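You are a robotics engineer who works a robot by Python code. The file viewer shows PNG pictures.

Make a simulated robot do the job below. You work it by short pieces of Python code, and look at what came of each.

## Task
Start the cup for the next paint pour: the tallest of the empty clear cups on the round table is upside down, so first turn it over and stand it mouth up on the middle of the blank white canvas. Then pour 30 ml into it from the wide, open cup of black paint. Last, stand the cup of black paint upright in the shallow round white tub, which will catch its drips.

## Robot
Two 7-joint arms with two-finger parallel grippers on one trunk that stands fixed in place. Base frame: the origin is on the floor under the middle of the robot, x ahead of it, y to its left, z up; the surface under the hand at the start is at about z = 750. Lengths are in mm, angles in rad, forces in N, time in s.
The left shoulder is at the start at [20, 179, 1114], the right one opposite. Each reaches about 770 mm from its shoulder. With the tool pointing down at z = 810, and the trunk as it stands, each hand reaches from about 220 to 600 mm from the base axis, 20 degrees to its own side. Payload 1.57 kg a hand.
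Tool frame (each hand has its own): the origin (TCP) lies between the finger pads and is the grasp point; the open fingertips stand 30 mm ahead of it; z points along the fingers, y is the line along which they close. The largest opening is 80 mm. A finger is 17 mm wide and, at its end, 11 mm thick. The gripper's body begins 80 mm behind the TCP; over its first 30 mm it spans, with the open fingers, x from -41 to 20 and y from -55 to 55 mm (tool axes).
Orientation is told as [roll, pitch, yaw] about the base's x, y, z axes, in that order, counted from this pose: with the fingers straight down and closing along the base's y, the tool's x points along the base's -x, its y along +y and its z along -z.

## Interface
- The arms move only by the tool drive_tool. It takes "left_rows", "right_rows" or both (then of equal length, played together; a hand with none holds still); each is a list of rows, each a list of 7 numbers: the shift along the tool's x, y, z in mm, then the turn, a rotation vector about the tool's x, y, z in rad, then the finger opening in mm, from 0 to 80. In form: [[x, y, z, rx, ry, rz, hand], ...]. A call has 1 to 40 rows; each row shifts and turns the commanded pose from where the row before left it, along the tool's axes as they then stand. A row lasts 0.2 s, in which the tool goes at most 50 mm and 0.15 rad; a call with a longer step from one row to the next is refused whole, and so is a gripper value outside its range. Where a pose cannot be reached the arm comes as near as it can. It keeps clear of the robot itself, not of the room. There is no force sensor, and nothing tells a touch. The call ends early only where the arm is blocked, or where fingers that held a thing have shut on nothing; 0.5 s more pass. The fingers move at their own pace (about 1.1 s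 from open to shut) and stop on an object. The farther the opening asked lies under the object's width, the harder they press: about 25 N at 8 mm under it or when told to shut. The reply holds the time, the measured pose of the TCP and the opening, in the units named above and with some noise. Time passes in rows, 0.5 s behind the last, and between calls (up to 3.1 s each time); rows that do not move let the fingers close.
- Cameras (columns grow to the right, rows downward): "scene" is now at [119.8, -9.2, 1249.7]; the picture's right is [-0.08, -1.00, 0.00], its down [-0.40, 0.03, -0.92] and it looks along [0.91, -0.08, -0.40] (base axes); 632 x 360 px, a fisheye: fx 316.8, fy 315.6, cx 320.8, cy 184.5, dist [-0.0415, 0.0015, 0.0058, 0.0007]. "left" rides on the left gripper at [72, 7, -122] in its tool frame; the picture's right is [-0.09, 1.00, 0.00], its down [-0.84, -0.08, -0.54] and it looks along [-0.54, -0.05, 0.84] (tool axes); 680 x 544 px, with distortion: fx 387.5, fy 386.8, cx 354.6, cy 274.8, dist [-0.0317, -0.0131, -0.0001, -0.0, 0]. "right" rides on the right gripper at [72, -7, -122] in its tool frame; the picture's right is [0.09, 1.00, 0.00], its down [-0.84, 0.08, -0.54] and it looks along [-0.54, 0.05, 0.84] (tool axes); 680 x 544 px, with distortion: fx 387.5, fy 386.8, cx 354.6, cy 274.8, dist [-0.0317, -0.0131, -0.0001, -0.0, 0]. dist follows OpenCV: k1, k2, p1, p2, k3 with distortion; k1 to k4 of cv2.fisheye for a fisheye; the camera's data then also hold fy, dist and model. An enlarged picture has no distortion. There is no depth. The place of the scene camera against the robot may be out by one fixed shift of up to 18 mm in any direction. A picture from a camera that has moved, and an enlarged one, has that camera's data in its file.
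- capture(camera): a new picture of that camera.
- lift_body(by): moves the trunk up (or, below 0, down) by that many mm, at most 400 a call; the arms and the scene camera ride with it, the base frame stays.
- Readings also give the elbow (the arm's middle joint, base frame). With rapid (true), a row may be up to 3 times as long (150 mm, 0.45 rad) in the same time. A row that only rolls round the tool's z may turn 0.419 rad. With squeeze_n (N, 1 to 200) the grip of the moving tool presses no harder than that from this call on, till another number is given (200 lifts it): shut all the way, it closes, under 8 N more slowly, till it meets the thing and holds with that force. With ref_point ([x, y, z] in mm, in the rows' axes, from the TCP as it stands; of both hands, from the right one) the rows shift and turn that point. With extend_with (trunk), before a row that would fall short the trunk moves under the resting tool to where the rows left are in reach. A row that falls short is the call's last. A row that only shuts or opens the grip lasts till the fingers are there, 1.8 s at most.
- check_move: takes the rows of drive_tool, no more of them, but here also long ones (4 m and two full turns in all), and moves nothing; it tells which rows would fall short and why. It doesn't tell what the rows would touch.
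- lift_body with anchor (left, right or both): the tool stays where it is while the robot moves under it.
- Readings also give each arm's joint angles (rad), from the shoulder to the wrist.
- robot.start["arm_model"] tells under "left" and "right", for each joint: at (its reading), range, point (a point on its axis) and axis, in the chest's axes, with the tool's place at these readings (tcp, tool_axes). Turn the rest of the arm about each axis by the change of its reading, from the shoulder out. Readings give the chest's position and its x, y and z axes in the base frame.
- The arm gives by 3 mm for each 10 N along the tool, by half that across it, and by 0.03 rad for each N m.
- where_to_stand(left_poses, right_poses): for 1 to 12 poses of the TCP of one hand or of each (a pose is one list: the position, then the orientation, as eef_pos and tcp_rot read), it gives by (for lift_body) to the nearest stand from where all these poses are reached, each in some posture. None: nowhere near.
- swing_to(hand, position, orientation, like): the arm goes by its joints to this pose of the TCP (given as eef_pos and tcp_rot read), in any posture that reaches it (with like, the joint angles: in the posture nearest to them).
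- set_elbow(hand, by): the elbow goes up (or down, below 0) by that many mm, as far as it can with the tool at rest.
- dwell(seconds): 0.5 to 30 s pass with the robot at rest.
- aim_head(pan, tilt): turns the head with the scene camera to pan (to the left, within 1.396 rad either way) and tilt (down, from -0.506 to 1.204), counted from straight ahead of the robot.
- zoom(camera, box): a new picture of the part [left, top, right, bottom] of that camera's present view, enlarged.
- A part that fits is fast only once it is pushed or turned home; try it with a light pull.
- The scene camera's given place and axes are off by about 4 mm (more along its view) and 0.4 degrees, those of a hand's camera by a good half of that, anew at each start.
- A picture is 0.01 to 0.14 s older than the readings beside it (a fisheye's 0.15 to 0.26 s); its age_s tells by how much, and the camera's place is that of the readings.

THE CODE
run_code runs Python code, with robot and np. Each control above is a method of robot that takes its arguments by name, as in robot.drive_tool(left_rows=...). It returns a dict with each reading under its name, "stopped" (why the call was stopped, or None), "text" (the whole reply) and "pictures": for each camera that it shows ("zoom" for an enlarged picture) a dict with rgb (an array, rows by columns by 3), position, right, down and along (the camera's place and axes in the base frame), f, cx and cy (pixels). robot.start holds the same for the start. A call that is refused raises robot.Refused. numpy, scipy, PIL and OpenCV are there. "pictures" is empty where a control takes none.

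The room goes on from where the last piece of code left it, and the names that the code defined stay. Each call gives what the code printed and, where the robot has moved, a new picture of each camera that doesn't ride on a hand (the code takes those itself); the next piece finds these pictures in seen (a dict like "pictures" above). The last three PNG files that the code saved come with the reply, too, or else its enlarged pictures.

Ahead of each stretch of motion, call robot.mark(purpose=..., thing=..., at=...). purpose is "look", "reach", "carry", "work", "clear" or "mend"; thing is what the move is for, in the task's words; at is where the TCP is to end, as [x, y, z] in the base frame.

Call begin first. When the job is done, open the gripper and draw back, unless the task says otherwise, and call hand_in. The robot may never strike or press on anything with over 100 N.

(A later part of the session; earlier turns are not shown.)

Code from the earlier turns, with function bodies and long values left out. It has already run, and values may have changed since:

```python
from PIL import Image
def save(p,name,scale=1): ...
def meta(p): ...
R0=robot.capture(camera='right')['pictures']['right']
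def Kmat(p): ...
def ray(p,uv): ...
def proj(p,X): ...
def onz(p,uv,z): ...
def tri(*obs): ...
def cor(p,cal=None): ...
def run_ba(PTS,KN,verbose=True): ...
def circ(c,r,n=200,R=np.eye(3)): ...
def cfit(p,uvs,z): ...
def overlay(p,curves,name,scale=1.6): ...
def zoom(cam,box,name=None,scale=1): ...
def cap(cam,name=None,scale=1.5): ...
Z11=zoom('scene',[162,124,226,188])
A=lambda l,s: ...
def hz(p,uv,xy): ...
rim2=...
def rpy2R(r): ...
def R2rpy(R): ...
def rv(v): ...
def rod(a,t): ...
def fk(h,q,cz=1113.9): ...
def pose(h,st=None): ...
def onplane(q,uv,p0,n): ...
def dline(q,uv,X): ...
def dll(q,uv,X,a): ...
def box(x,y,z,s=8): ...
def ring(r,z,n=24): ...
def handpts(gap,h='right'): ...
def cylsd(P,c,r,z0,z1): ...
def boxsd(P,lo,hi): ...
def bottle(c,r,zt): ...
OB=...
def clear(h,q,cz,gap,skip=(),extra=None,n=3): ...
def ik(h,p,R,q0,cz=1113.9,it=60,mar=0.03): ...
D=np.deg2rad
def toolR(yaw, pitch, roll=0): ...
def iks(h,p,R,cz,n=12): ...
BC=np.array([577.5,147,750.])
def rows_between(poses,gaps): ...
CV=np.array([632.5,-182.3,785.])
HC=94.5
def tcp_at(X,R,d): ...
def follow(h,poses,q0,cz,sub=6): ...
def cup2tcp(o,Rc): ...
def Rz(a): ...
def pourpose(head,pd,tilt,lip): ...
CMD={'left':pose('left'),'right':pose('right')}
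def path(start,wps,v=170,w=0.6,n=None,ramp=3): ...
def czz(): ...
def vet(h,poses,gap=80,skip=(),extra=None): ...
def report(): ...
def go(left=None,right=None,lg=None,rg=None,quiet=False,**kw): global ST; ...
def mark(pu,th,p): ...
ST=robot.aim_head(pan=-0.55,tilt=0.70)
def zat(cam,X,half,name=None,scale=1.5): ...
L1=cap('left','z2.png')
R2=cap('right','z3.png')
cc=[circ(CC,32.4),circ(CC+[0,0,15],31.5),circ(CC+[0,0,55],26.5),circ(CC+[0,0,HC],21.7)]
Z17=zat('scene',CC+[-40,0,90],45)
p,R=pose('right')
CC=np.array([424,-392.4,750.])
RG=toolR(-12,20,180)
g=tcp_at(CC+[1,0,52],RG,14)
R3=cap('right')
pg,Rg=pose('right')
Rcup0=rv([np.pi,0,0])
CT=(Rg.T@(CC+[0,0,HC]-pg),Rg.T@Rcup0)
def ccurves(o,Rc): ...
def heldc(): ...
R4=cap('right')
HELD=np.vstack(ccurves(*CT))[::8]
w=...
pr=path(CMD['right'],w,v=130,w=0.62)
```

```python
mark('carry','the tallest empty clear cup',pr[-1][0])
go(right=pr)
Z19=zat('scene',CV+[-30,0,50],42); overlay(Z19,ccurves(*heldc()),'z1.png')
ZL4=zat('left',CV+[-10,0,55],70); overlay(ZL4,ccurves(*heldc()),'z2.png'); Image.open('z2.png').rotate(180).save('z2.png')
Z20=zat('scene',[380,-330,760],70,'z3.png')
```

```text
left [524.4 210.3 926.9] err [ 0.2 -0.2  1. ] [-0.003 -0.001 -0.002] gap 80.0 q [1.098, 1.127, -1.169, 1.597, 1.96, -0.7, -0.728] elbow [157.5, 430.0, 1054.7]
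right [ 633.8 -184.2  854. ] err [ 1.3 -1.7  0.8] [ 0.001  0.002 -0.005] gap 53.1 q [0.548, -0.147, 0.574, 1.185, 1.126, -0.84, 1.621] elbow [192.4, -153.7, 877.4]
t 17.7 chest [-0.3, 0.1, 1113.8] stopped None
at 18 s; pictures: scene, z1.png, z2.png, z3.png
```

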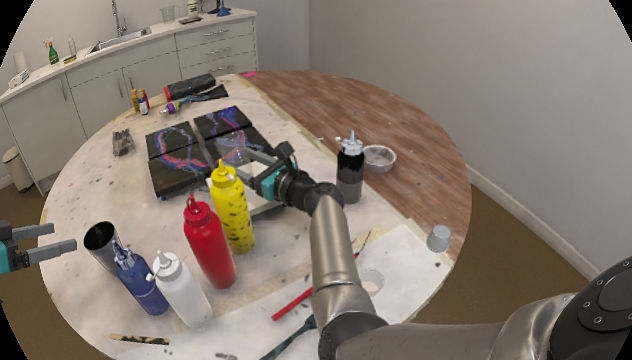

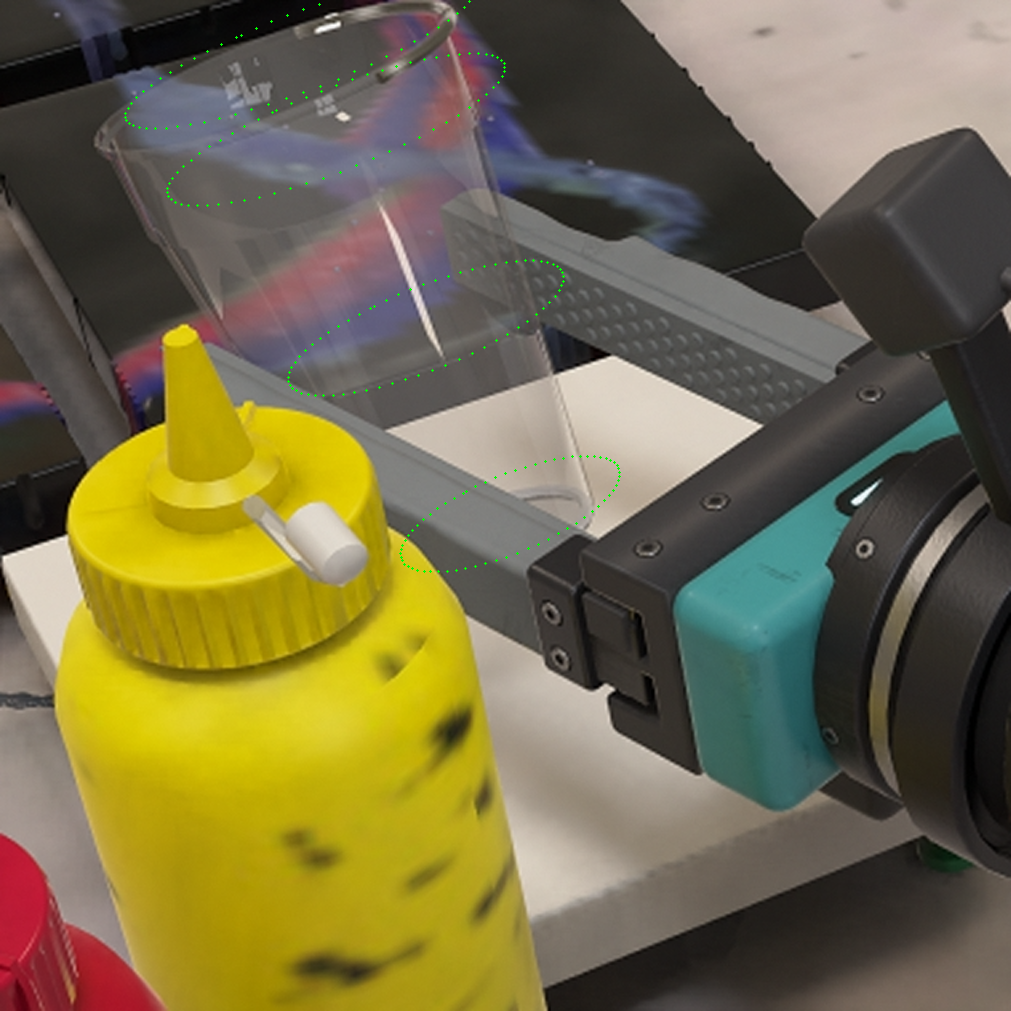

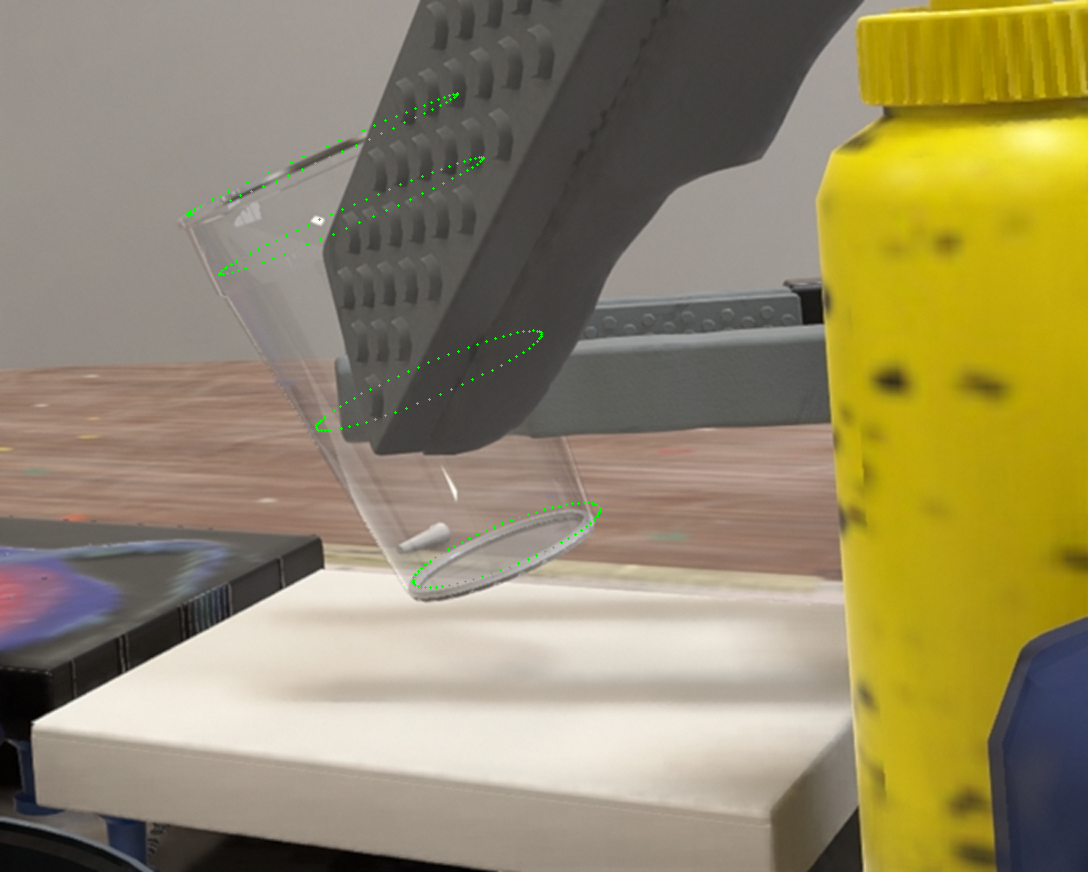

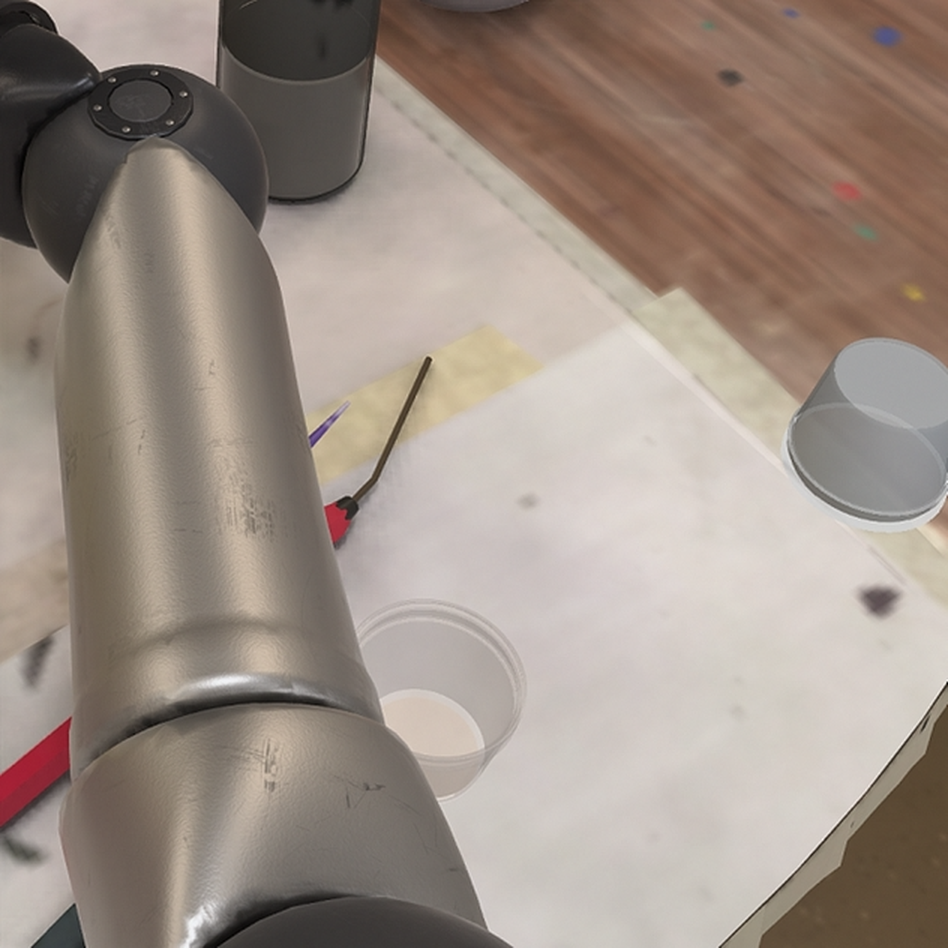

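```python
def unrot(p,l,s=1.6):
    H,W=p['rgb'].shape[:2]; l=np.array(l,float); return A(np.array([round(W*s)-1,round(H*s)-1])-l,s)
for uv,xy in [((33,722),(708,-106.5)),((772,815),(557,-106.5)),((325,570),(708,-257.5))]: print(hz(ZL4,unrot(ZL4,uv),xy))
o,Rc=heldc(); e=np.array([np.cos(D(22)),np.sin(D(22)),0]); B=circ(o,21,R=Rc); low=B[B[:,2].argmin()]; print('model low',low,'seen',hz(ZL4,unrot(ZL4,(418,599)),low[:2]))
hi=B[B[:,2].argmax()]; print('model hi',hi,'seen',hz(ZL4,unrot(ZL4,(596,521)),hi[:2]))
print(o,np.degrees(np.arccos(Rc[2,2])))
```

```text
[ 708.4 -106.2  787.3]
[ 557.8 -106.3  787.4]
[ 709.4 -256.8  786.7]
model low [ 650.821 -177.815  806.108] seen [ 650.6 -177.9  801.8]
model hi [ 614.564 -192.859  821.042] seen [ 614.8 -192.8  818.3]
[ 632.629 -185.184  813.575] 20.828715414728297
at 18 s; pictures: none, as the robot has not moved
```

```python
p0,R0c=CMD['right']; th0=D(21); hc=55; rb=21
dn=np.array([1.3,3.0,-17.0])
ps=[(p0+dn*s,R0c) for s in (0.25,0.6,0.85,1.0)]
f=lambda t:e*(-rb*np.cos(t)+hc*np.sin(t))+np.array([0,0,hc*np.cos(t)+rb*np.sin(t)])
ps+=[(p0+dn+f(th0*(1-s))-f(th0),R0c) for s in (0.12,0.3,0.5,0.7,0.88,1.0)]
vet('right',ps,54,('ccup',))
mark('carry','the tallest empty clear cup',ps[-1][0])
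go(right=ps)
def rot180(n): Image.open(n).rotate(180).save(n)
Z21=zat('scene',CV+[-10,0,55],42,'z1.png')
ZL5=zat('left',CV+[-10,0,55],70); overlay(ZL5,ccurves(np.array([633,-182,787.2]),np.eye(3)),'z2.png'); rot180('z2.png')
```

```text
right 10 rows; max step 6.1 0.0 ikerr 0.1 q [ 0.49 -0.15  0.6   1.2   1.19 -0.86  1.55] [((7.7, 9), ('body', 'canvas')), ((28.4, 3), ('body', 'yellow')), ((30.4, 7), ('fing', 'yellow')), ((36.4, 9), ('fore', 'sm2')), ((37.4, 9), ('fing', 'canvas'))]
   every row is in reach
left [524.2 210.3 926.9] err [-0.  -0.2  1. ] [-0.003 -0.001 -0.002] gap 80.0 q [1.098, 1.127, -1.169, 1.597, 1.96, -0.7, -0.728] elbow [157.5, 430.0, 1054.7]
right [ 612.8 -187.4  833. ] err [-1.5  0.   0.6] [ 0.003  0.004 -0.003] gap 52.7 q [0.487, -0.15, 0.593, 1.208, 1.18, -0.864, 1.567] elbow [177.9, -150.4, 868.8]
t 20.0 chest [-0.5, 0.2, 1113.7] stopped None
at 20 s; pictures: scene, z1.png, z2.png
```

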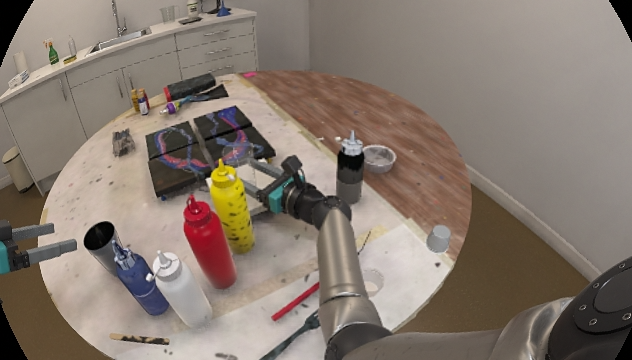

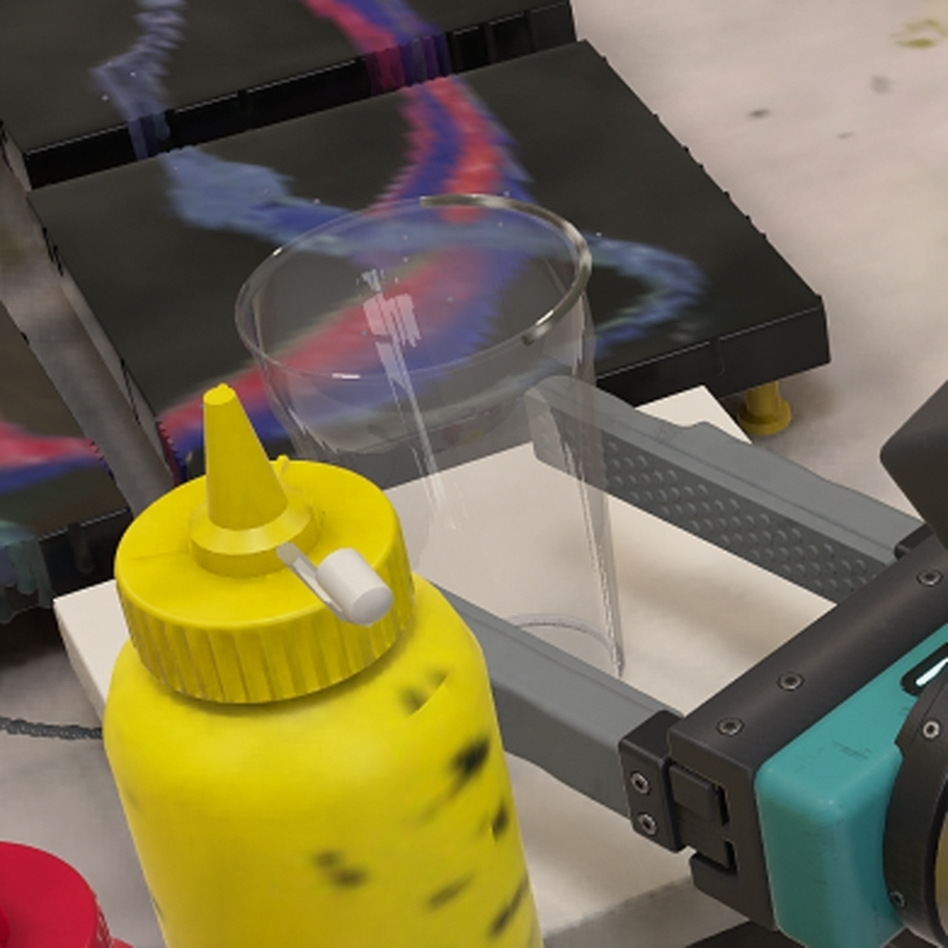

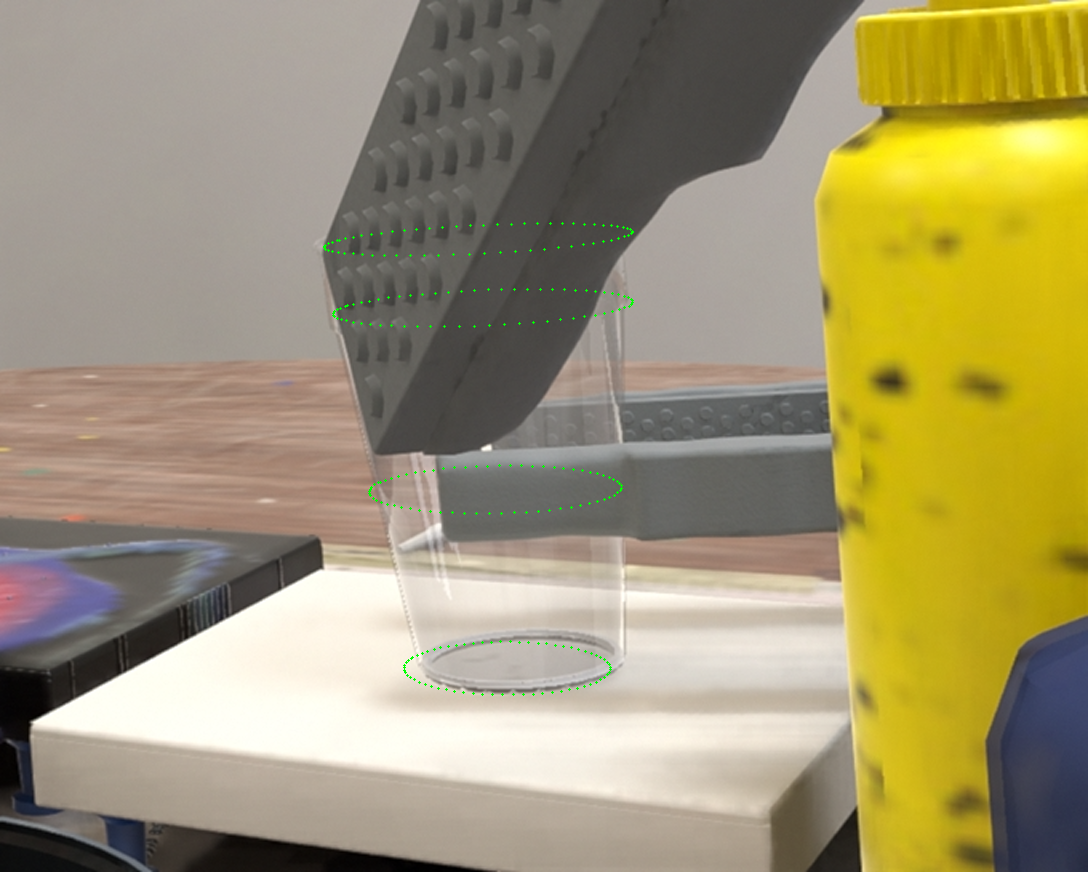

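```python
mark('clear','the tallest empty clear cup',CMD['right'][0])
go(right=[CMD['right']]*2,rg=[58,74])
ZL6=zat('left',CV+[-10,0,55],70); overlay(ZL6,ccurves(np.array([630,-182,787.2]),np.eye(3)),'z2.png'); rot180('z2.png')
Z22=zat('scene',CV+[-10,0,55],42,'z1.png')
ZL7=zoom('left',[240,0,470,184],'z3.png',1.6)
```

```text
left [524.3 210.2 926.9] err [ 0.1 -0.3  1. ] [-0.003 -0.001 -0.002] gap 80.0 q [1.098, 1.127, -1.169, 1.597, 1.96, -0.7, -0.728] elbow [157.5, 430.0, 1054.7]
right [ 612.6 -187.9  832.5] err [-1.7 -0.5  0.1] [ 0.004  0.002 -0.003] gap 73.8 q [0.485, -0.15, 0.595, 1.208, 1.182, -0.864, 1.567] elbow [177.9, -150.4, 868.8]
t 20.9 chest [-0.4, 0.1, 1113.8] stopped None
at 21 s; pictures: scene, z2.png, z1.png, z3.png
```

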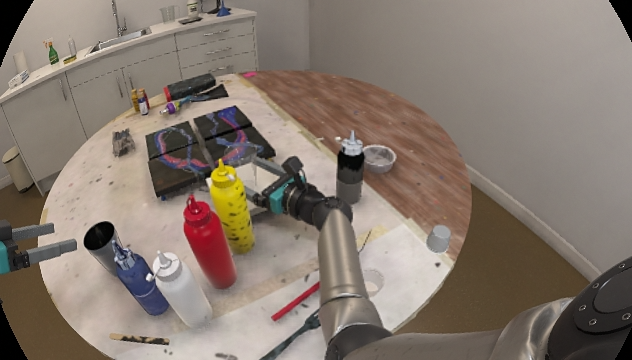

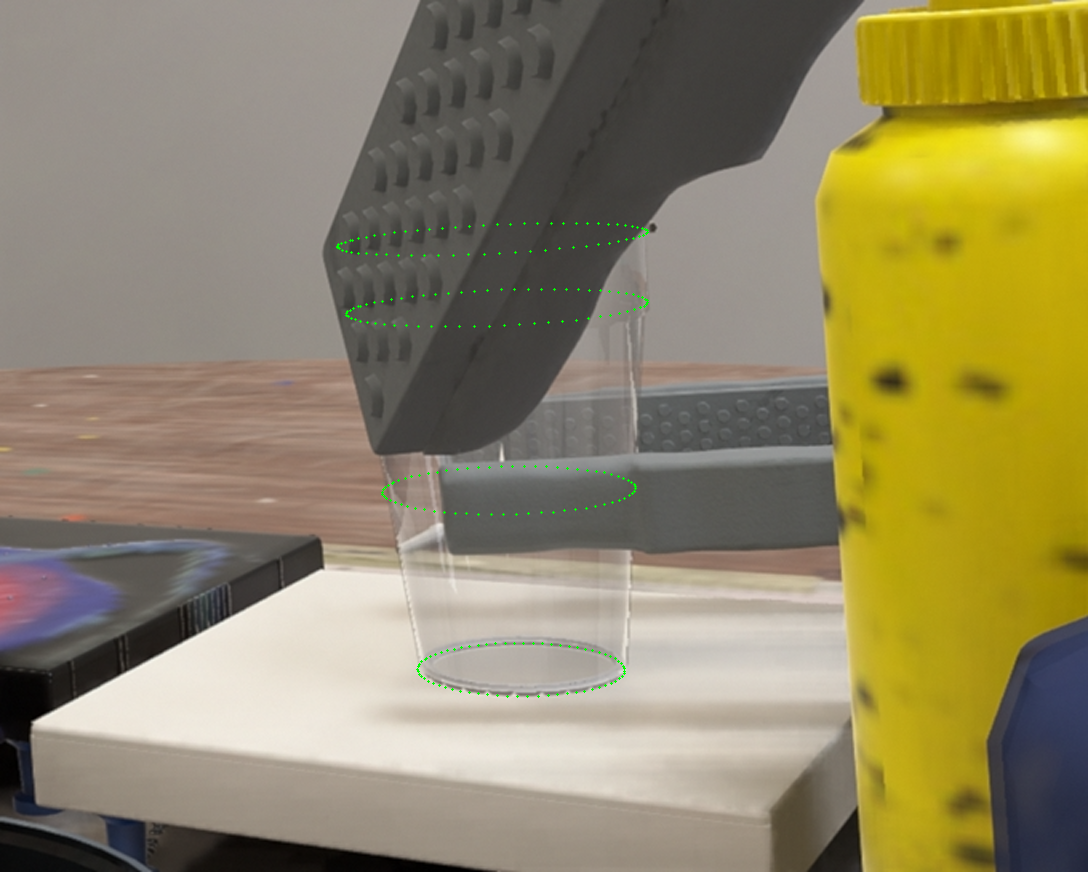

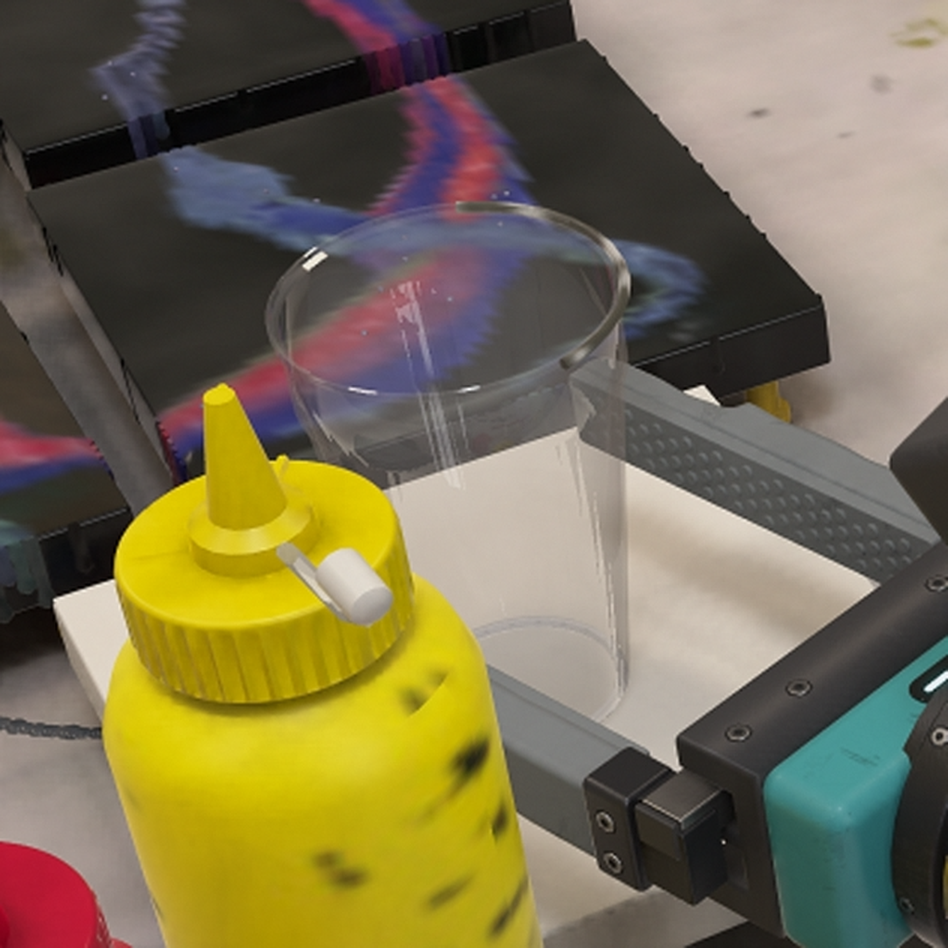

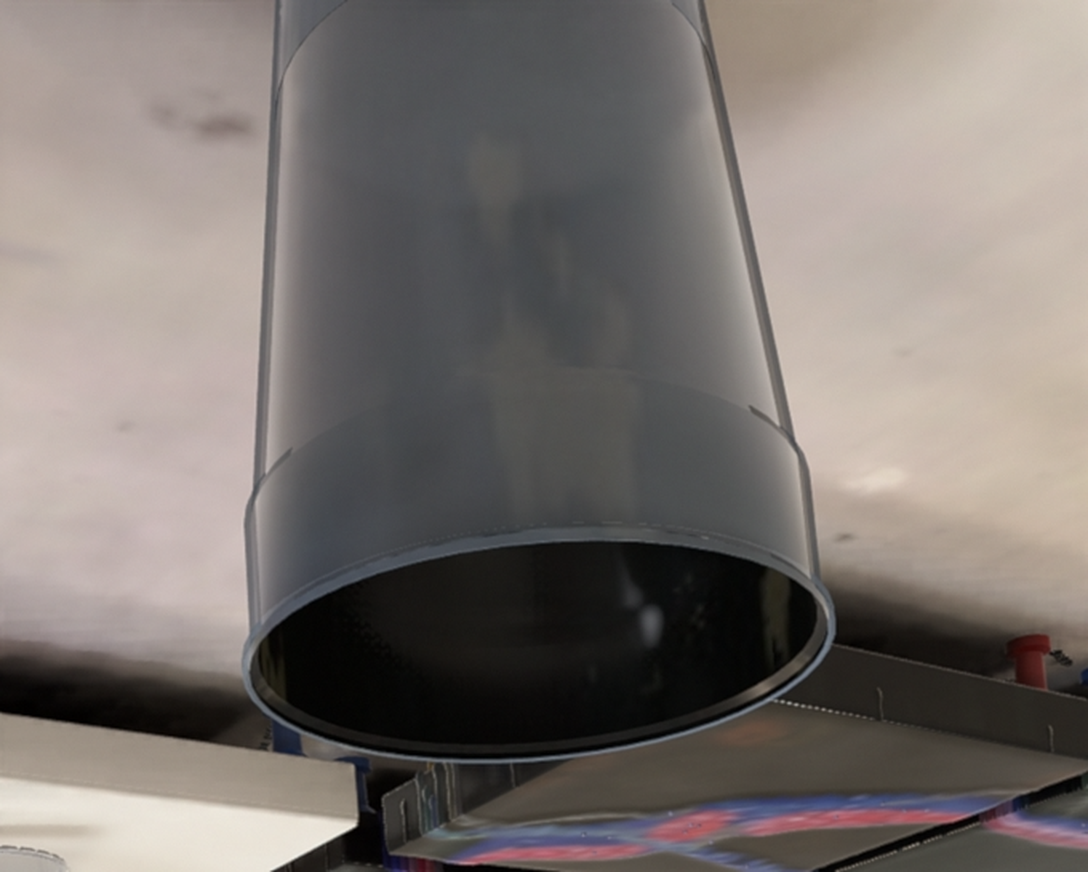

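```python
rimL=A([(243,675),(255,635),(300,597),(380,557),(480,533),(590,527),(700,538),(780,565),(825,598),(835,628),(815,672),(750,712),(660,743),(520,763),(400,760),(320,742),(265,711)],1.6)
for z in (846,848,850,852): print(z,cfit(ZL7,rimL,z),cfit(Z11,rim2,z))
for z in (772,776,780,784): print('line',z,cfit(ZL7,A([(276,100),(290,62),(318,25),(345,3),(676,3),(695,28),(708,55)],1.6),z))
def silh(p,uv,xy):
    q=cor(p);d=ray(q,uv);o=q['position'];n=np.array([-d[1],d[0]])/np.linalg.norm(d[:2]);return round(float((np.array(xy)-o[:2])@n),1),round(float(hz(p,uv,xy)[2]),1)
for uv in [(276,5),(271,100),(262,300),(253,480),(245,520),(248,625),(702,5),(716,60),(757,260),(795,435),(808,470),(819,575)]: print(silh(ZL7,A(uv,1.6),(577,147)))
```

```text
846 (array([584.2, 138.7,  39.9]), 1.45) (array([580.1, 147.5,  38.8]), 0.78)
848 (array([580.8, 142.9,  39. ]), 1.41) (array([577.5, 146.6,  38.6]), 0.78)
850 (array([577.5, 147.1,  38.1]), 1.38) (array([574.9, 145.7,  38.3]), 0.77)
852 (array([574.1, 151.3,  37.2]), 1.35) (array([572.4, 144.8,  38.1]), 0.77)
line 772 (array([584.3, 138.6,  29.5]), 0.3)
line 776 (array([580.7, 143.1,  28.7]), 0.29)
line 780 (array([577. , 147.7,  28. ]), 0.28)
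line 784 (array([573.4, 152.2,  27.3]), 0.28)
(26.5, 764.2)
(28.1, 776.6)
(31.0, 802.5)
(33.8, 825.6)
(35.2, 830.7)
(35.7, 844.0)
(-27.6, 769.5)
(-28.8, 776.9)
(-31.9, 803.2)
(-34.8, 826.0)
(-36.1, 830.7)
(-36.4, 844.0)
at 21 s; pictures: none, as the robot has not moved
```

```python
from scipy.spatial import cKDTree
BC=np.array([577,147,750.]); HB=99.3
BPROF=[(0,25.3),(27,28.4),(53,31.4),(76,34.3),(81,35.7),(96,36.2),(HB,38.2)]
def bcurves(o,Rc): return [circ(o+Rc[:,2]*h,r,R=Rc) for h,r in BPROF]
CP=np.array([630,-182,786.])
OB['ccup']=lambda P:np.minimum(cylsd(P,CP[:2],28,786,845),cylsd(P,CP[:2],33.5,845,882))
def fine(gap,h):
    g=gap/2; f=np.vstack([box((-8.5,8.5),(s*g,s*(g+11)),(-5,30),2) for s in(1,-1)]+[box((-9,9),(s*g,s*(g+15)),(-80,-5),2) for s in(1,-1)])
    return np.vstack([f]+[v for k,v in handpts(gap,h).items() if k!='fing'])
def hh(pl_,gl,pr_,gr): return round(float(cKDTree(fine(gl,'left')@pl_[1].T+pl_[0]).query(fine(gr,'right')@pr_[1].T+pr_[0])[0].min()),1)
HO=np.array([545,5,975.])
for yl,yr,hR,pR_ in [(-50,45,58,25),(-55,50,58,25),(-55,50,60,28),(-60,55,60,28),(-55,50,60,32)]:
    a_=tcp_at(HO+[0,0,24],toolR(yl,33,180),15)
    print(yl,yr,hR,pR_,[hh(a_,56,tcp_at(HO+[0,0,hR],toolR(yr,pR_),dd),80) for dd in (80,50,30,12)],[hh(tcp_at(HO+[0,0,24],toolR(yl,33,180),dd),76,tcp_at(HO+[0,0,hR],toolR(yr,pR_),12),64) for dd in (15,30,50,80)],
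      [hh(tcp_at(HO+[0,0,24]-dd*toolR(yl,5)[:,2],toolR(yl,33,180),15),72,tcp_at(HO+[0,0,hR],toolR(yr,pR_),12),64) for dd in (0,15,35,65)])
p0,R0c=CMD['right']
wr=[(p0-35*e+[0,0,12],R0c),(p0-72*e+[0,-5,70],toolR(24,6)),(np.array([505,-185,1015.]),toolR(36,18)),tcp_at(HO+[0,0,60],toolR(50,28),125)]
RL=toolR(-50,33,180)
wl=[tcp_at(BC+[0,0,34],RL,68)]
pr=path(CMD['right'],wr,v=150); pl=path(CMD['left'],wl,n=len(pr))
vet('right',pr,76);vet('left',pl,80)
```

```text
-50 45 58 25 [11.5, 0.1, 0.4, 0.5] [0.6, 1.0, 0.8, 1.1] [0.4, 6.3, 14.8, 28.2]
-55 50 58 25 [20.5, 0.3, 0.5, 0.6] [0.7, 1.1, 1.4, 1.1] [0.5, 5.9, 14.2, 28.2]
-55 50 60 28 [22.2, 1.0, 0.5, 0.1] [3.2, 3.2, 3.3, 3.5] [2.3, 8.1, 16.5, 30.7]
-60 55 60 28 [30.2, 2.7, 0.7, 0.6] [2.6, 2.6, 3.0, 3.4] [2.6, 9.6, 17.7, 29.0]
-55 50 60 32 [23.1, 0.7, 0.6, 0.6] [4.4, 4.4, 4.4, 4.9] [3.3, 9.1, 17.6, 31.6]
right 15 rows; max step 28.6 0.076 ikerr 0.1 q [ 0.85  0.    0.15  2.02  0.82 -1.97  2.82] [((4.7, 0), ('fing', 'ccup')), ((12.6, 0), ('body', 'canvas')), ((19.0, 6), ('fing', 'yellow')), ((23.3, 0), ('body', 'yellow')), ((31.6, 1), ('fore', 'sm2'))]
   every row is in reach
left 15 rows; max step 8.3 0.001 ikerr 0.1 q [ 0.9   0.95 -1.16  1.38  2.04 -0.57 -1.  ] [((9.7, 14), ('fing', 'bcup')), ((47.6, 14), ('fing', 'table')), ((55.6, 14), ('fing', 'blue')), ((65.9, 14), ('cam', 'table')), ((79.1, 14), ('body', 'bcup'))]
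   every row is in reach
at 21 s; pictures: scene
```

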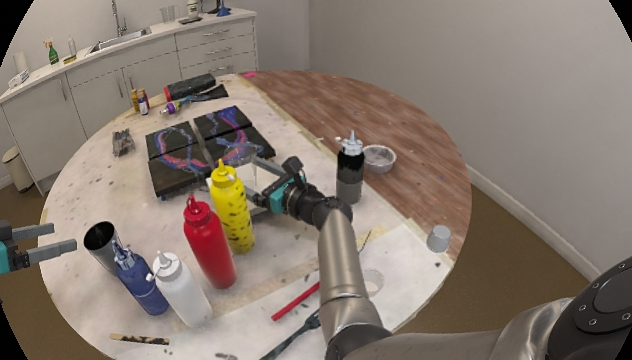

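```python
for rel in (120,140,160,180):
  for hR,pR_ in [(60,25),(62,30),(60,38)]:
    yl,yr=-rel/2,rel/2; pL=31;hL=22
    a_=tcp_at(HO+[0,0,hL],toolR(yl,pL,180),17)
    print(rel,hR,pR_,[hh(a_,56,tcp_at(HO+[0,0,hR]-dd*toolR(yr,10)[:,2],toolR(yr,pR_),14),79) for dd in (60,40,20,0)],
      [hh(tcp_at(HO+[0,0,hL]-dd*toolR(yl,0)[:,2],toolR(yl,pL,180),17),70,tcp_at(HO+[0,0,hR],toolR(yr,pR_),14),65) for dd in (0,15,35)])
```

```text
120 60 25 [23.7, 6.1, 0.4, 0.6] [5.0, 11.1, 19.7]
120 62 30 [25.4, 7.8, 0.2, 0.5] [6.8, 12.6, 20.8]
120 60 38 [25.1, 7.5, 0.2, 0.6] [6.2, 11.5, 18.9]
140 60 25 [34.6, 16.4, 1.6, 0.2] [2.1, 6.9, 14.0]
140 62 30 [36.3, 18.1, 3.1, 0.3] [2.9, 7.4, 14.7]
140 60 38 [35.5, 17.8, 2.0, 0.1] [1.5, 5.4, 12.4]
160 60 25 [39.8, 25.7, 10.9, 0.4] [0.6, 6.1, 16.8]
160 62 30 [41.4, 27.3, 12.6, 0.8] [0.7, 7.7, 18.3]
160 60 38 [40.1, 26.0, 12.1, 0.6] [0.6, 6.5, 16.7]
180 60 25 [46.7, 32.3, 19.2, 5.6] [5.6, 13.8, 24.1]
180 62 30 [48.4, 33.9, 20.8, 7.3] [7.3, 15.4, 25.7]
180 60 38 [47.8, 32.3, 19.2, 6.1] [6.1, 13.9, 24.1]
at 21 s; pictures: none, as the robot has not moved
```

```python
for rel in (75,85,95):
  for hL,pL,hR,pR_ in [(64,40,48,15),(65,45,48,15),(65,45,50,20),(65,45,48,10)]:
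    yl,yr=-rel/2,rel/2
    a_=tcp_at(HO+[0,0,hL],toolR(yl,pL,180),15)
    print(rel,hL,pL,hR,pR_,[hh(a_,69,tcp_at(HO+[0,0,hR]-dd*toolR(yr,0)[:,2],toolR(yr,pR_),12),79) for dd in (70,50,35,20,0)],
      [hh(tcp_at(HO+[0,0,hL]-dd*toolR(yl,35)[:,2],toolR(yl,pL,180),15),80,tcp_at(HO+[0,0,hR],toolR(yr,pR_),12),61) for dd in (0,15,30,45,60,80)])
```

```text
75 64 40 48 15 [18.2, 13.2, 11.7, 11.4, 11.4] [1.2, 11.2, 10.6, 9.3, 8.7, 17.4]
75 65 45 48 15 [18.2, 13.2, 11.9, 11.7, 11.7] [1.6, 13.2, 12.2, 9.6, 8.9, 17.2]
75 65 45 50 20 [17.9, 12.6, 11.7, 11.7, 11.7] [1.5, 8.2, 6.5, 3.9, 1.4, 10.4]
75 65 45 48 10 [17.7, 12.9, 12.0, 11.7, 11.7] [1.7, 13.5, 15.6, 13.0, 14.7, 23.0]
85 64 40 48 15 [21.9, 19.5, 18.7, 17.4, 13.4] [7.0, 5.9, 5.5, 4.2, 10.0, 22.7]
85 65 45 48 15 [21.9, 19.7, 19.0, 19.0, 17.3] [9.5, 8.8, 6.4, 3.8, 10.5, 23.8]
85 65 45 50 20 [21.8, 19.3, 19.0, 17.1, 12.1] [4.9, 2.4, 1.3, 0.3, 3.4, 17.2]
85 65 45 48 10 [21.4, 19.6, 19.1, 19.0, 19.0] [9.5, 12.5, 10.0, 8.0, 15.8, 28.9]
95 64 40 48 15 [23.3, 19.4, 16.0, 13.0, 9.1] [2.0, 2.2, 1.4, 3.4, 12.1, 29.6]
95 65 45 48 15 [25.9, 21.8, 18.7, 16.0, 12.3] [4.7, 3.5, 1.2, 3.9, 12.9, 31.0]
95 65 45 50 20 [25.3, 20.2, 16.2, 12.4, 7.6] [0.7, 0.8, 0.5, 0.5, 6.7, 25.9]
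95 65 45 48 10 [24.7, 22.0, 19.8, 18.0, 15.5] [8.2, 6.9, 4.2, 8.5, 17.5, 34.8]
at 21 s; pictures: none, as the robot has not moved
```

```python
p,R=pose('left'); L2=cap('left')
for uv in [(388,327),(399,372),(677,304),(676,350)]: print(((onplane(cor(L2),A(uv,1.5),p+30*R[:,2],R[:,2])-p)@R).round(1))
p,R=pose('right',robot.start)
for uv in [(388,295),(388,343),(681,323),(669,368)]: print('R',((onplane(cor(R0),A(uv,1.5),p+30*R[:,2],R[:,2])-p)@R).round(1))
HO=np.array([560,0,975.]); YR=40;YL=-42; hR=48
G=toolR(0,12,0); Gp=np.array([0,0,hR])-12*G[:,2]
RL=toolR(-50,45,180)
wr=[(p0-35*e+[0,0,12],R0c),(p0-72*e+[2,-8,70],toolR(24,4)),(np.array([515,-205,990.]),toolR(32,9)),(cup2tcp(HO,Rz(YR))[0]-115*toolR(YR,0)[:,2]+[15,-25,0],toolR(YR,12))]
wl=[tcp_at(BC+[0,0,62],RL,75)]
pr=path(CMD['right'],wr,v=150); pl=path(CMD['left'],wl,n=len(pr))
vet('right',pr,76);vet('left',pl,80)
def pourpose(head,pd,tilt,lip):
    u=np.array([np.cos(D(pd)),np.sin(D(pd)),0]); T=rv(np.cross([0,0,1],u)*D(tilt)); return cup2tcp(np.array(lip)-T@(38.2*u+[0,0,HB]),T@Rz(head))
for head,pd in ((40,85),(40,95),(45,100),(50,110)):
    u=np.array([np.cos(D(pd)),np.sin(D(pd)),0]);lip=CP+[0,0,HC+14]-8*u
    seq=[CMD['right']]+wr+[cup2tcp(HO,Rz(YR)),cup2tcp(np.array([610,-200,950]),Rz(head)),pourpose(head,pd,35,lip+[0,-10,50]),pourpose(head,pd,65,lip),pourpose(head,pd,85,lip),pourpose(head,pd,30,lip+[0,0,50]),cup2tcp(np.array([600,-374,950]),Rz(5)),cup2tcp(np.array([582,-512,850]),Rz(-12)),cup2tcp(np.array([582,-512,752]),Rz(-12))]
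    print(head,pd,robot.check_move(right_rows=rows_between(seq,[80]*40))['text'])
    Q,E=follow('right',seq,ST['right_joint angles'],1113.9)
    for i in ([4,5,6,7,8,9,10,12] if pd==85 else [7,8]): print('  ',i,Q[i].round(2),round(E[i],1),clear('right',Q[i],1113.9,62,('bcup',),n=2))
```

```text
[  8.6 -41.2  30. ]
[ -6.  -41.2  30. ]
[ 8.  40.2 30. ]
[-6.3 40.5 30. ]
R [  9.1 -41.3  30. ]
R [ -5.7 -42.   30. ]
R [ 8.1 41.4 30. ]
R [-6.6 41.2 30. ]
right 13 rows; max step 29.0 0.058 ikerr 0.0 q [ 0.44 -0.12  0.3   2.18  0.8  -1.58  2.57] [((4.6, 0), ('fing', 'ccup')), ((12.7, 0), ('body', 'canvas')), ((19.0, 1), ('fing', 'yellow')), ((23.2, 0), ('body', 'yellow')), ((31.7, 1), ('fore', 'sm2'))]
   every row is in reach
left 13 rows; max step 6.2 0.017 ikerr 0.0 q [ 1.16  0.95 -1.3   1.45  1.74 -0.77 -0.58] [((9.0, 12), ('fing', 'bcup')), ((54.2, 12), ('fing', 'blue')), ((87.6, 12), ('body', 'blue')), ((87.8, 12), ('fing', 'table')), ((100.5, 12), ('body', 'bcup'))]
   every row is in reach
40 85 every row is in reach
   4 [ 0.56 -0.28  0.09  1.87  0.53 -1.32  2.53] 0.0 [(48.7, 'body', 'yellow'), (50.5, 'body', 'red')]
   5 [ 0.74  0.12  0.42  1.44  0.96 -1.41  2.22] 0.0 [(77.5, 'body', 'blackb'), (79.3, 'fing', 'yellow')]
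   6 [ 0.76  0.3   0.2   1.32  0.72 -1.38  1.96] 0.0 [(21.8, 'fing', 'ccup'), (50.8, 'body', 'blackb')]
   7 [ 0.77  0.31 -0.09  1.44  0.36 -1.41  1.98] 0.0 [(17.2, 'fing', 'ccup'), (73.4, 'cam', 'yellow')]
   8 [ 0.85  0.3  -0.31  1.45  0.11 -1.51  1.97] 0.0 [(23.1, 'fing', 'ccup'), (48.8, 'cam', 'yellow')]
   9 [ 0.74  0.26  0.24  1.31  0.76 -1.36  1.96] 0.0 [(10.3, 'fing', 'ccup'), (46.6, 'body', 'blackb')]
   10 [ 0.65  0.17  0.59  1.62  0.62 -1.17  2.45] 0.0 [(51.9, 'body', 'blackb'), (79.6, 'fing', 'blackb')]
   12 [ 0.54  0.29  0.78  0.93  1.1  -0.59  1.78] 0.1 [(8.9, 'fing', 'tub'), (28.6, 'body', 'table')]
40 95 every row is in reach
   7 [ 0.69  0.29 -0.01  1.45  0.43 -1.22  1.8 ] 0.0 [(14.5, 'fing', 'ccup'), (64.0, 'body', 'blackb')]
   8 [ 0.71  0.3  -0.18  1.54  0.16 -1.27  1.79] 0.0 [(21.1, 'fing', 'ccup'), (35.0, 'cam', 'yellow')]
45 100 every row is in reach
   7 [ 0.73  0.3   0.01  1.37  0.52 -1.21  1.67] 0.0 [(14.5, 'fing', 'ccup'), (57.1, 'body', 'blackb')]
   8 [ 0.72  0.31 -0.15  1.5   0.26 -1.23  1.68] 0.0 [(21.1, 'fing', 'ccup'), (40.3, 'cam', 'yellow')]
50 110 every row is in reach
   7 [ 0.76  0.3   0.07  1.25  0.69 -1.15  1.42] 0.0 [(13.7, 'fing', 'ccup'), (43.3, 'body', 'blackb')]
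   8 [ 0.7   0.3  -0.05  1.44  0.46 -1.1   1.41] 0.0 [(20.5, 'fing', 'ccup'), (50.8, 'cam', 'yellow')]
at 21 s; pictures: scene
```

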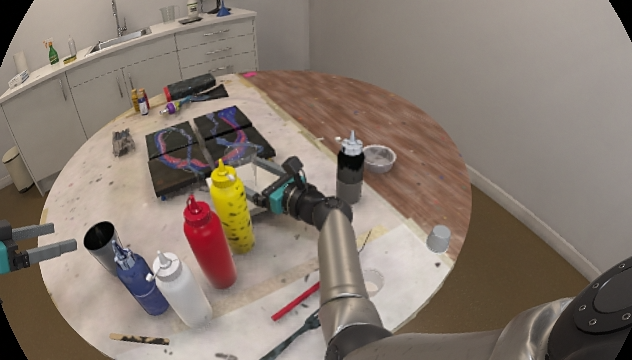

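```python
mark('clear','the tallest empty clear cup',pr[-1][0])
go(left=pl,right=pr,rg=80)
ST=robot.aim_head(pan=-0.2,tilt=0.58)
L3=cap('left'); overlay(L3,bcurves(BC,np.eye(3)),'z1.png'); rot180('z1.png')
Z23=zat('scene',BC+[-20,20,80],50,'z2.png')
Z24=zat('scene',CV+[-10,0,55],42,'z3.png')
```

```text
left [543.1 188.  866.4] err [0.2 0.4 1.4] [-0.002 -0.005 -0.001] gap 80.0 q [1.15, 0.951, -1.281, 1.459, 1.731, -0.773, -0.571] elbow [195.5, 402.0, 1040.9]
right [ 475.9 -108.2 1026. ] err [-2.  -1.7  0.5] [ 0.004 -0.003 -0.006] gap 79.8 q [0.436, -0.129, 0.311, 2.19, 0.789, -1.581, 2.562] elbow [169.0, -153.2, 862.0]
t 23.9 chest [-0.4, 0.2, 1113.9] stopped None
at 25 s; pictures: scene, z1.png, z2.png, z3.png
```

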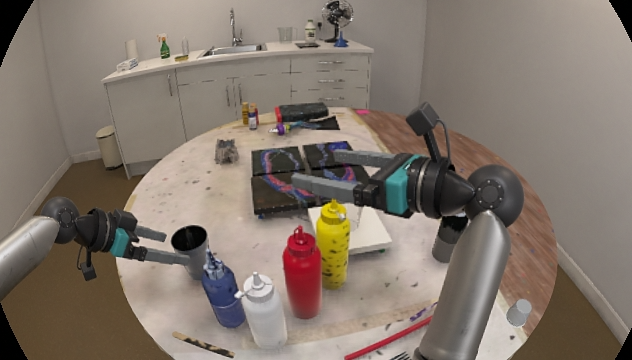

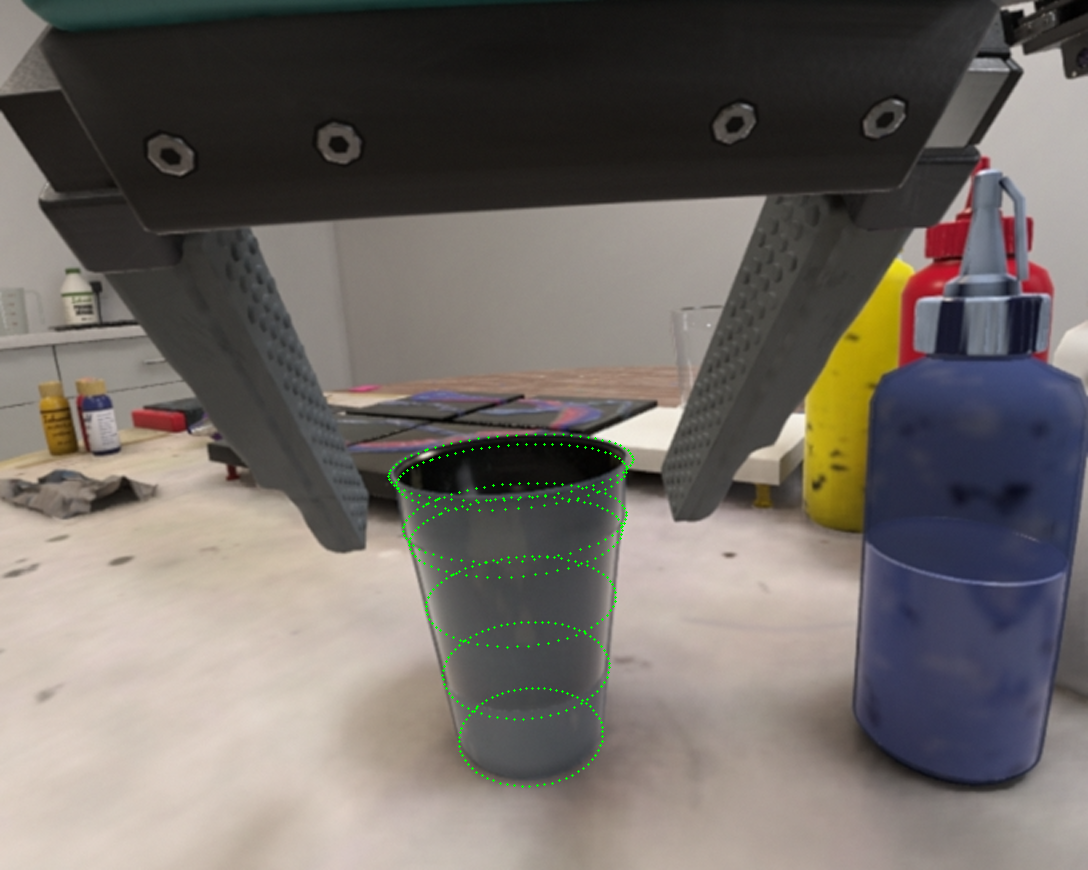

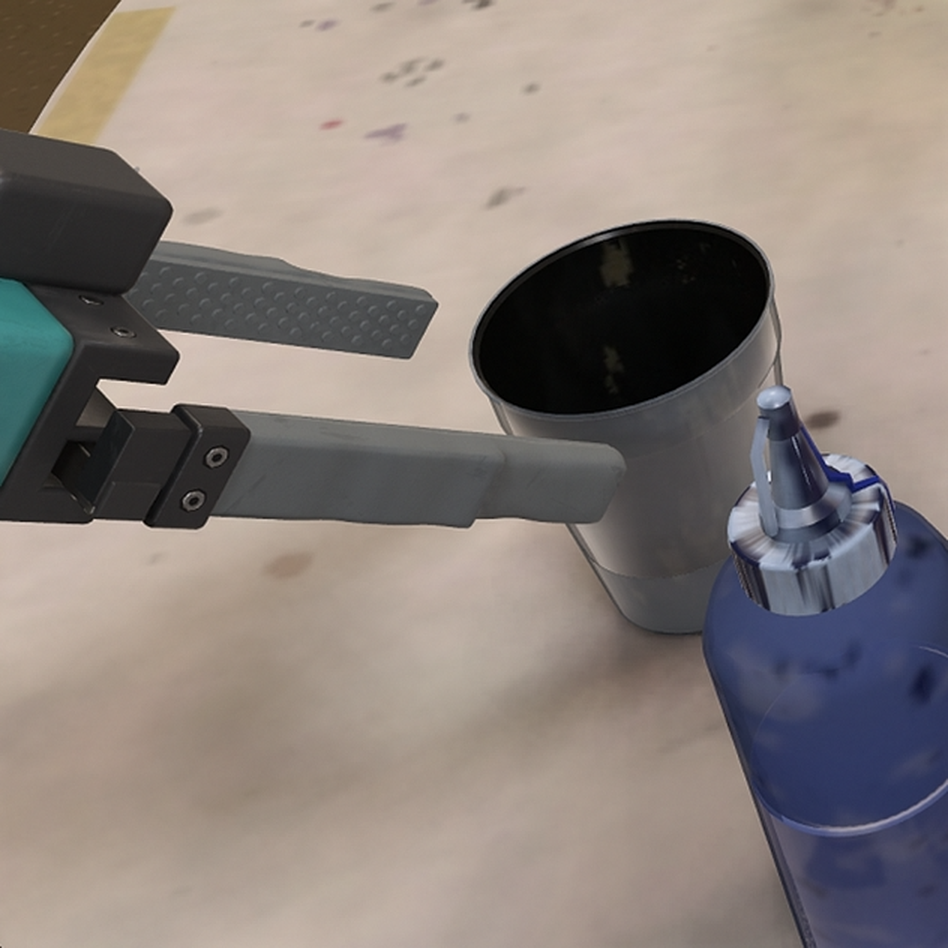

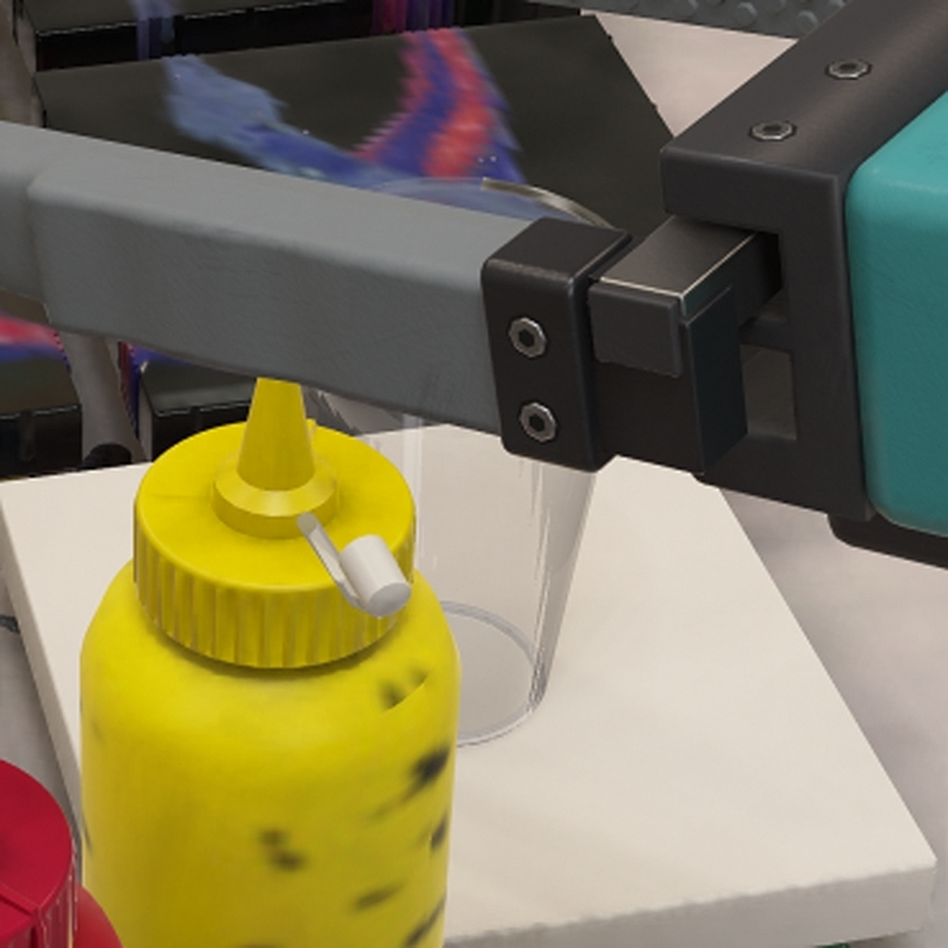

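```python
ZL8=zat('left',BC+[0,0,30],80,'z1.png',1.6); rot180('z1.png')
gl=tcp_at(BC+[0,0,63.5],RL,15)
pl=path(CMD['left'],[gl],v=70,ramp=2)
mark('reach','the wide, open cup of black paint',gl[0])
go(left=pl+[gl],lg=[80]*len(pl)+[0],squeeze_n=14)
L4=cap('left'); overlay(L4,bcurves(BC,np.eye(3)),'z2.png'); rot180('z2.png')
Z25=zat('scene',BC+[-10,10,60],40,'z3.png')
```

```text
left [571.6 154.7 824.6] err [ 1.4 -0.4  0.5] [-0.001 -0.001  0.004] gap 66.6 q [1.108, 0.777, -1.29, 1.269, 1.705, -0.73, -0.621] elbow [225.8, 360.3, 1020.0]
right [ 476.  -108.3 1026. ] err [-1.9 -1.8  0.5] [ 0.004 -0.002 -0.006] gap 79.8 q [0.438, -0.129, 0.311, 2.189, 0.791, -1.581, 2.562] elbow [169.0, -153.2, 862.0]
t 28.1 chest [-0.4, 0.1, 1113.9] stopped None
at 28 s; pictures: scene, z1.png, z2.png, z3.png
```

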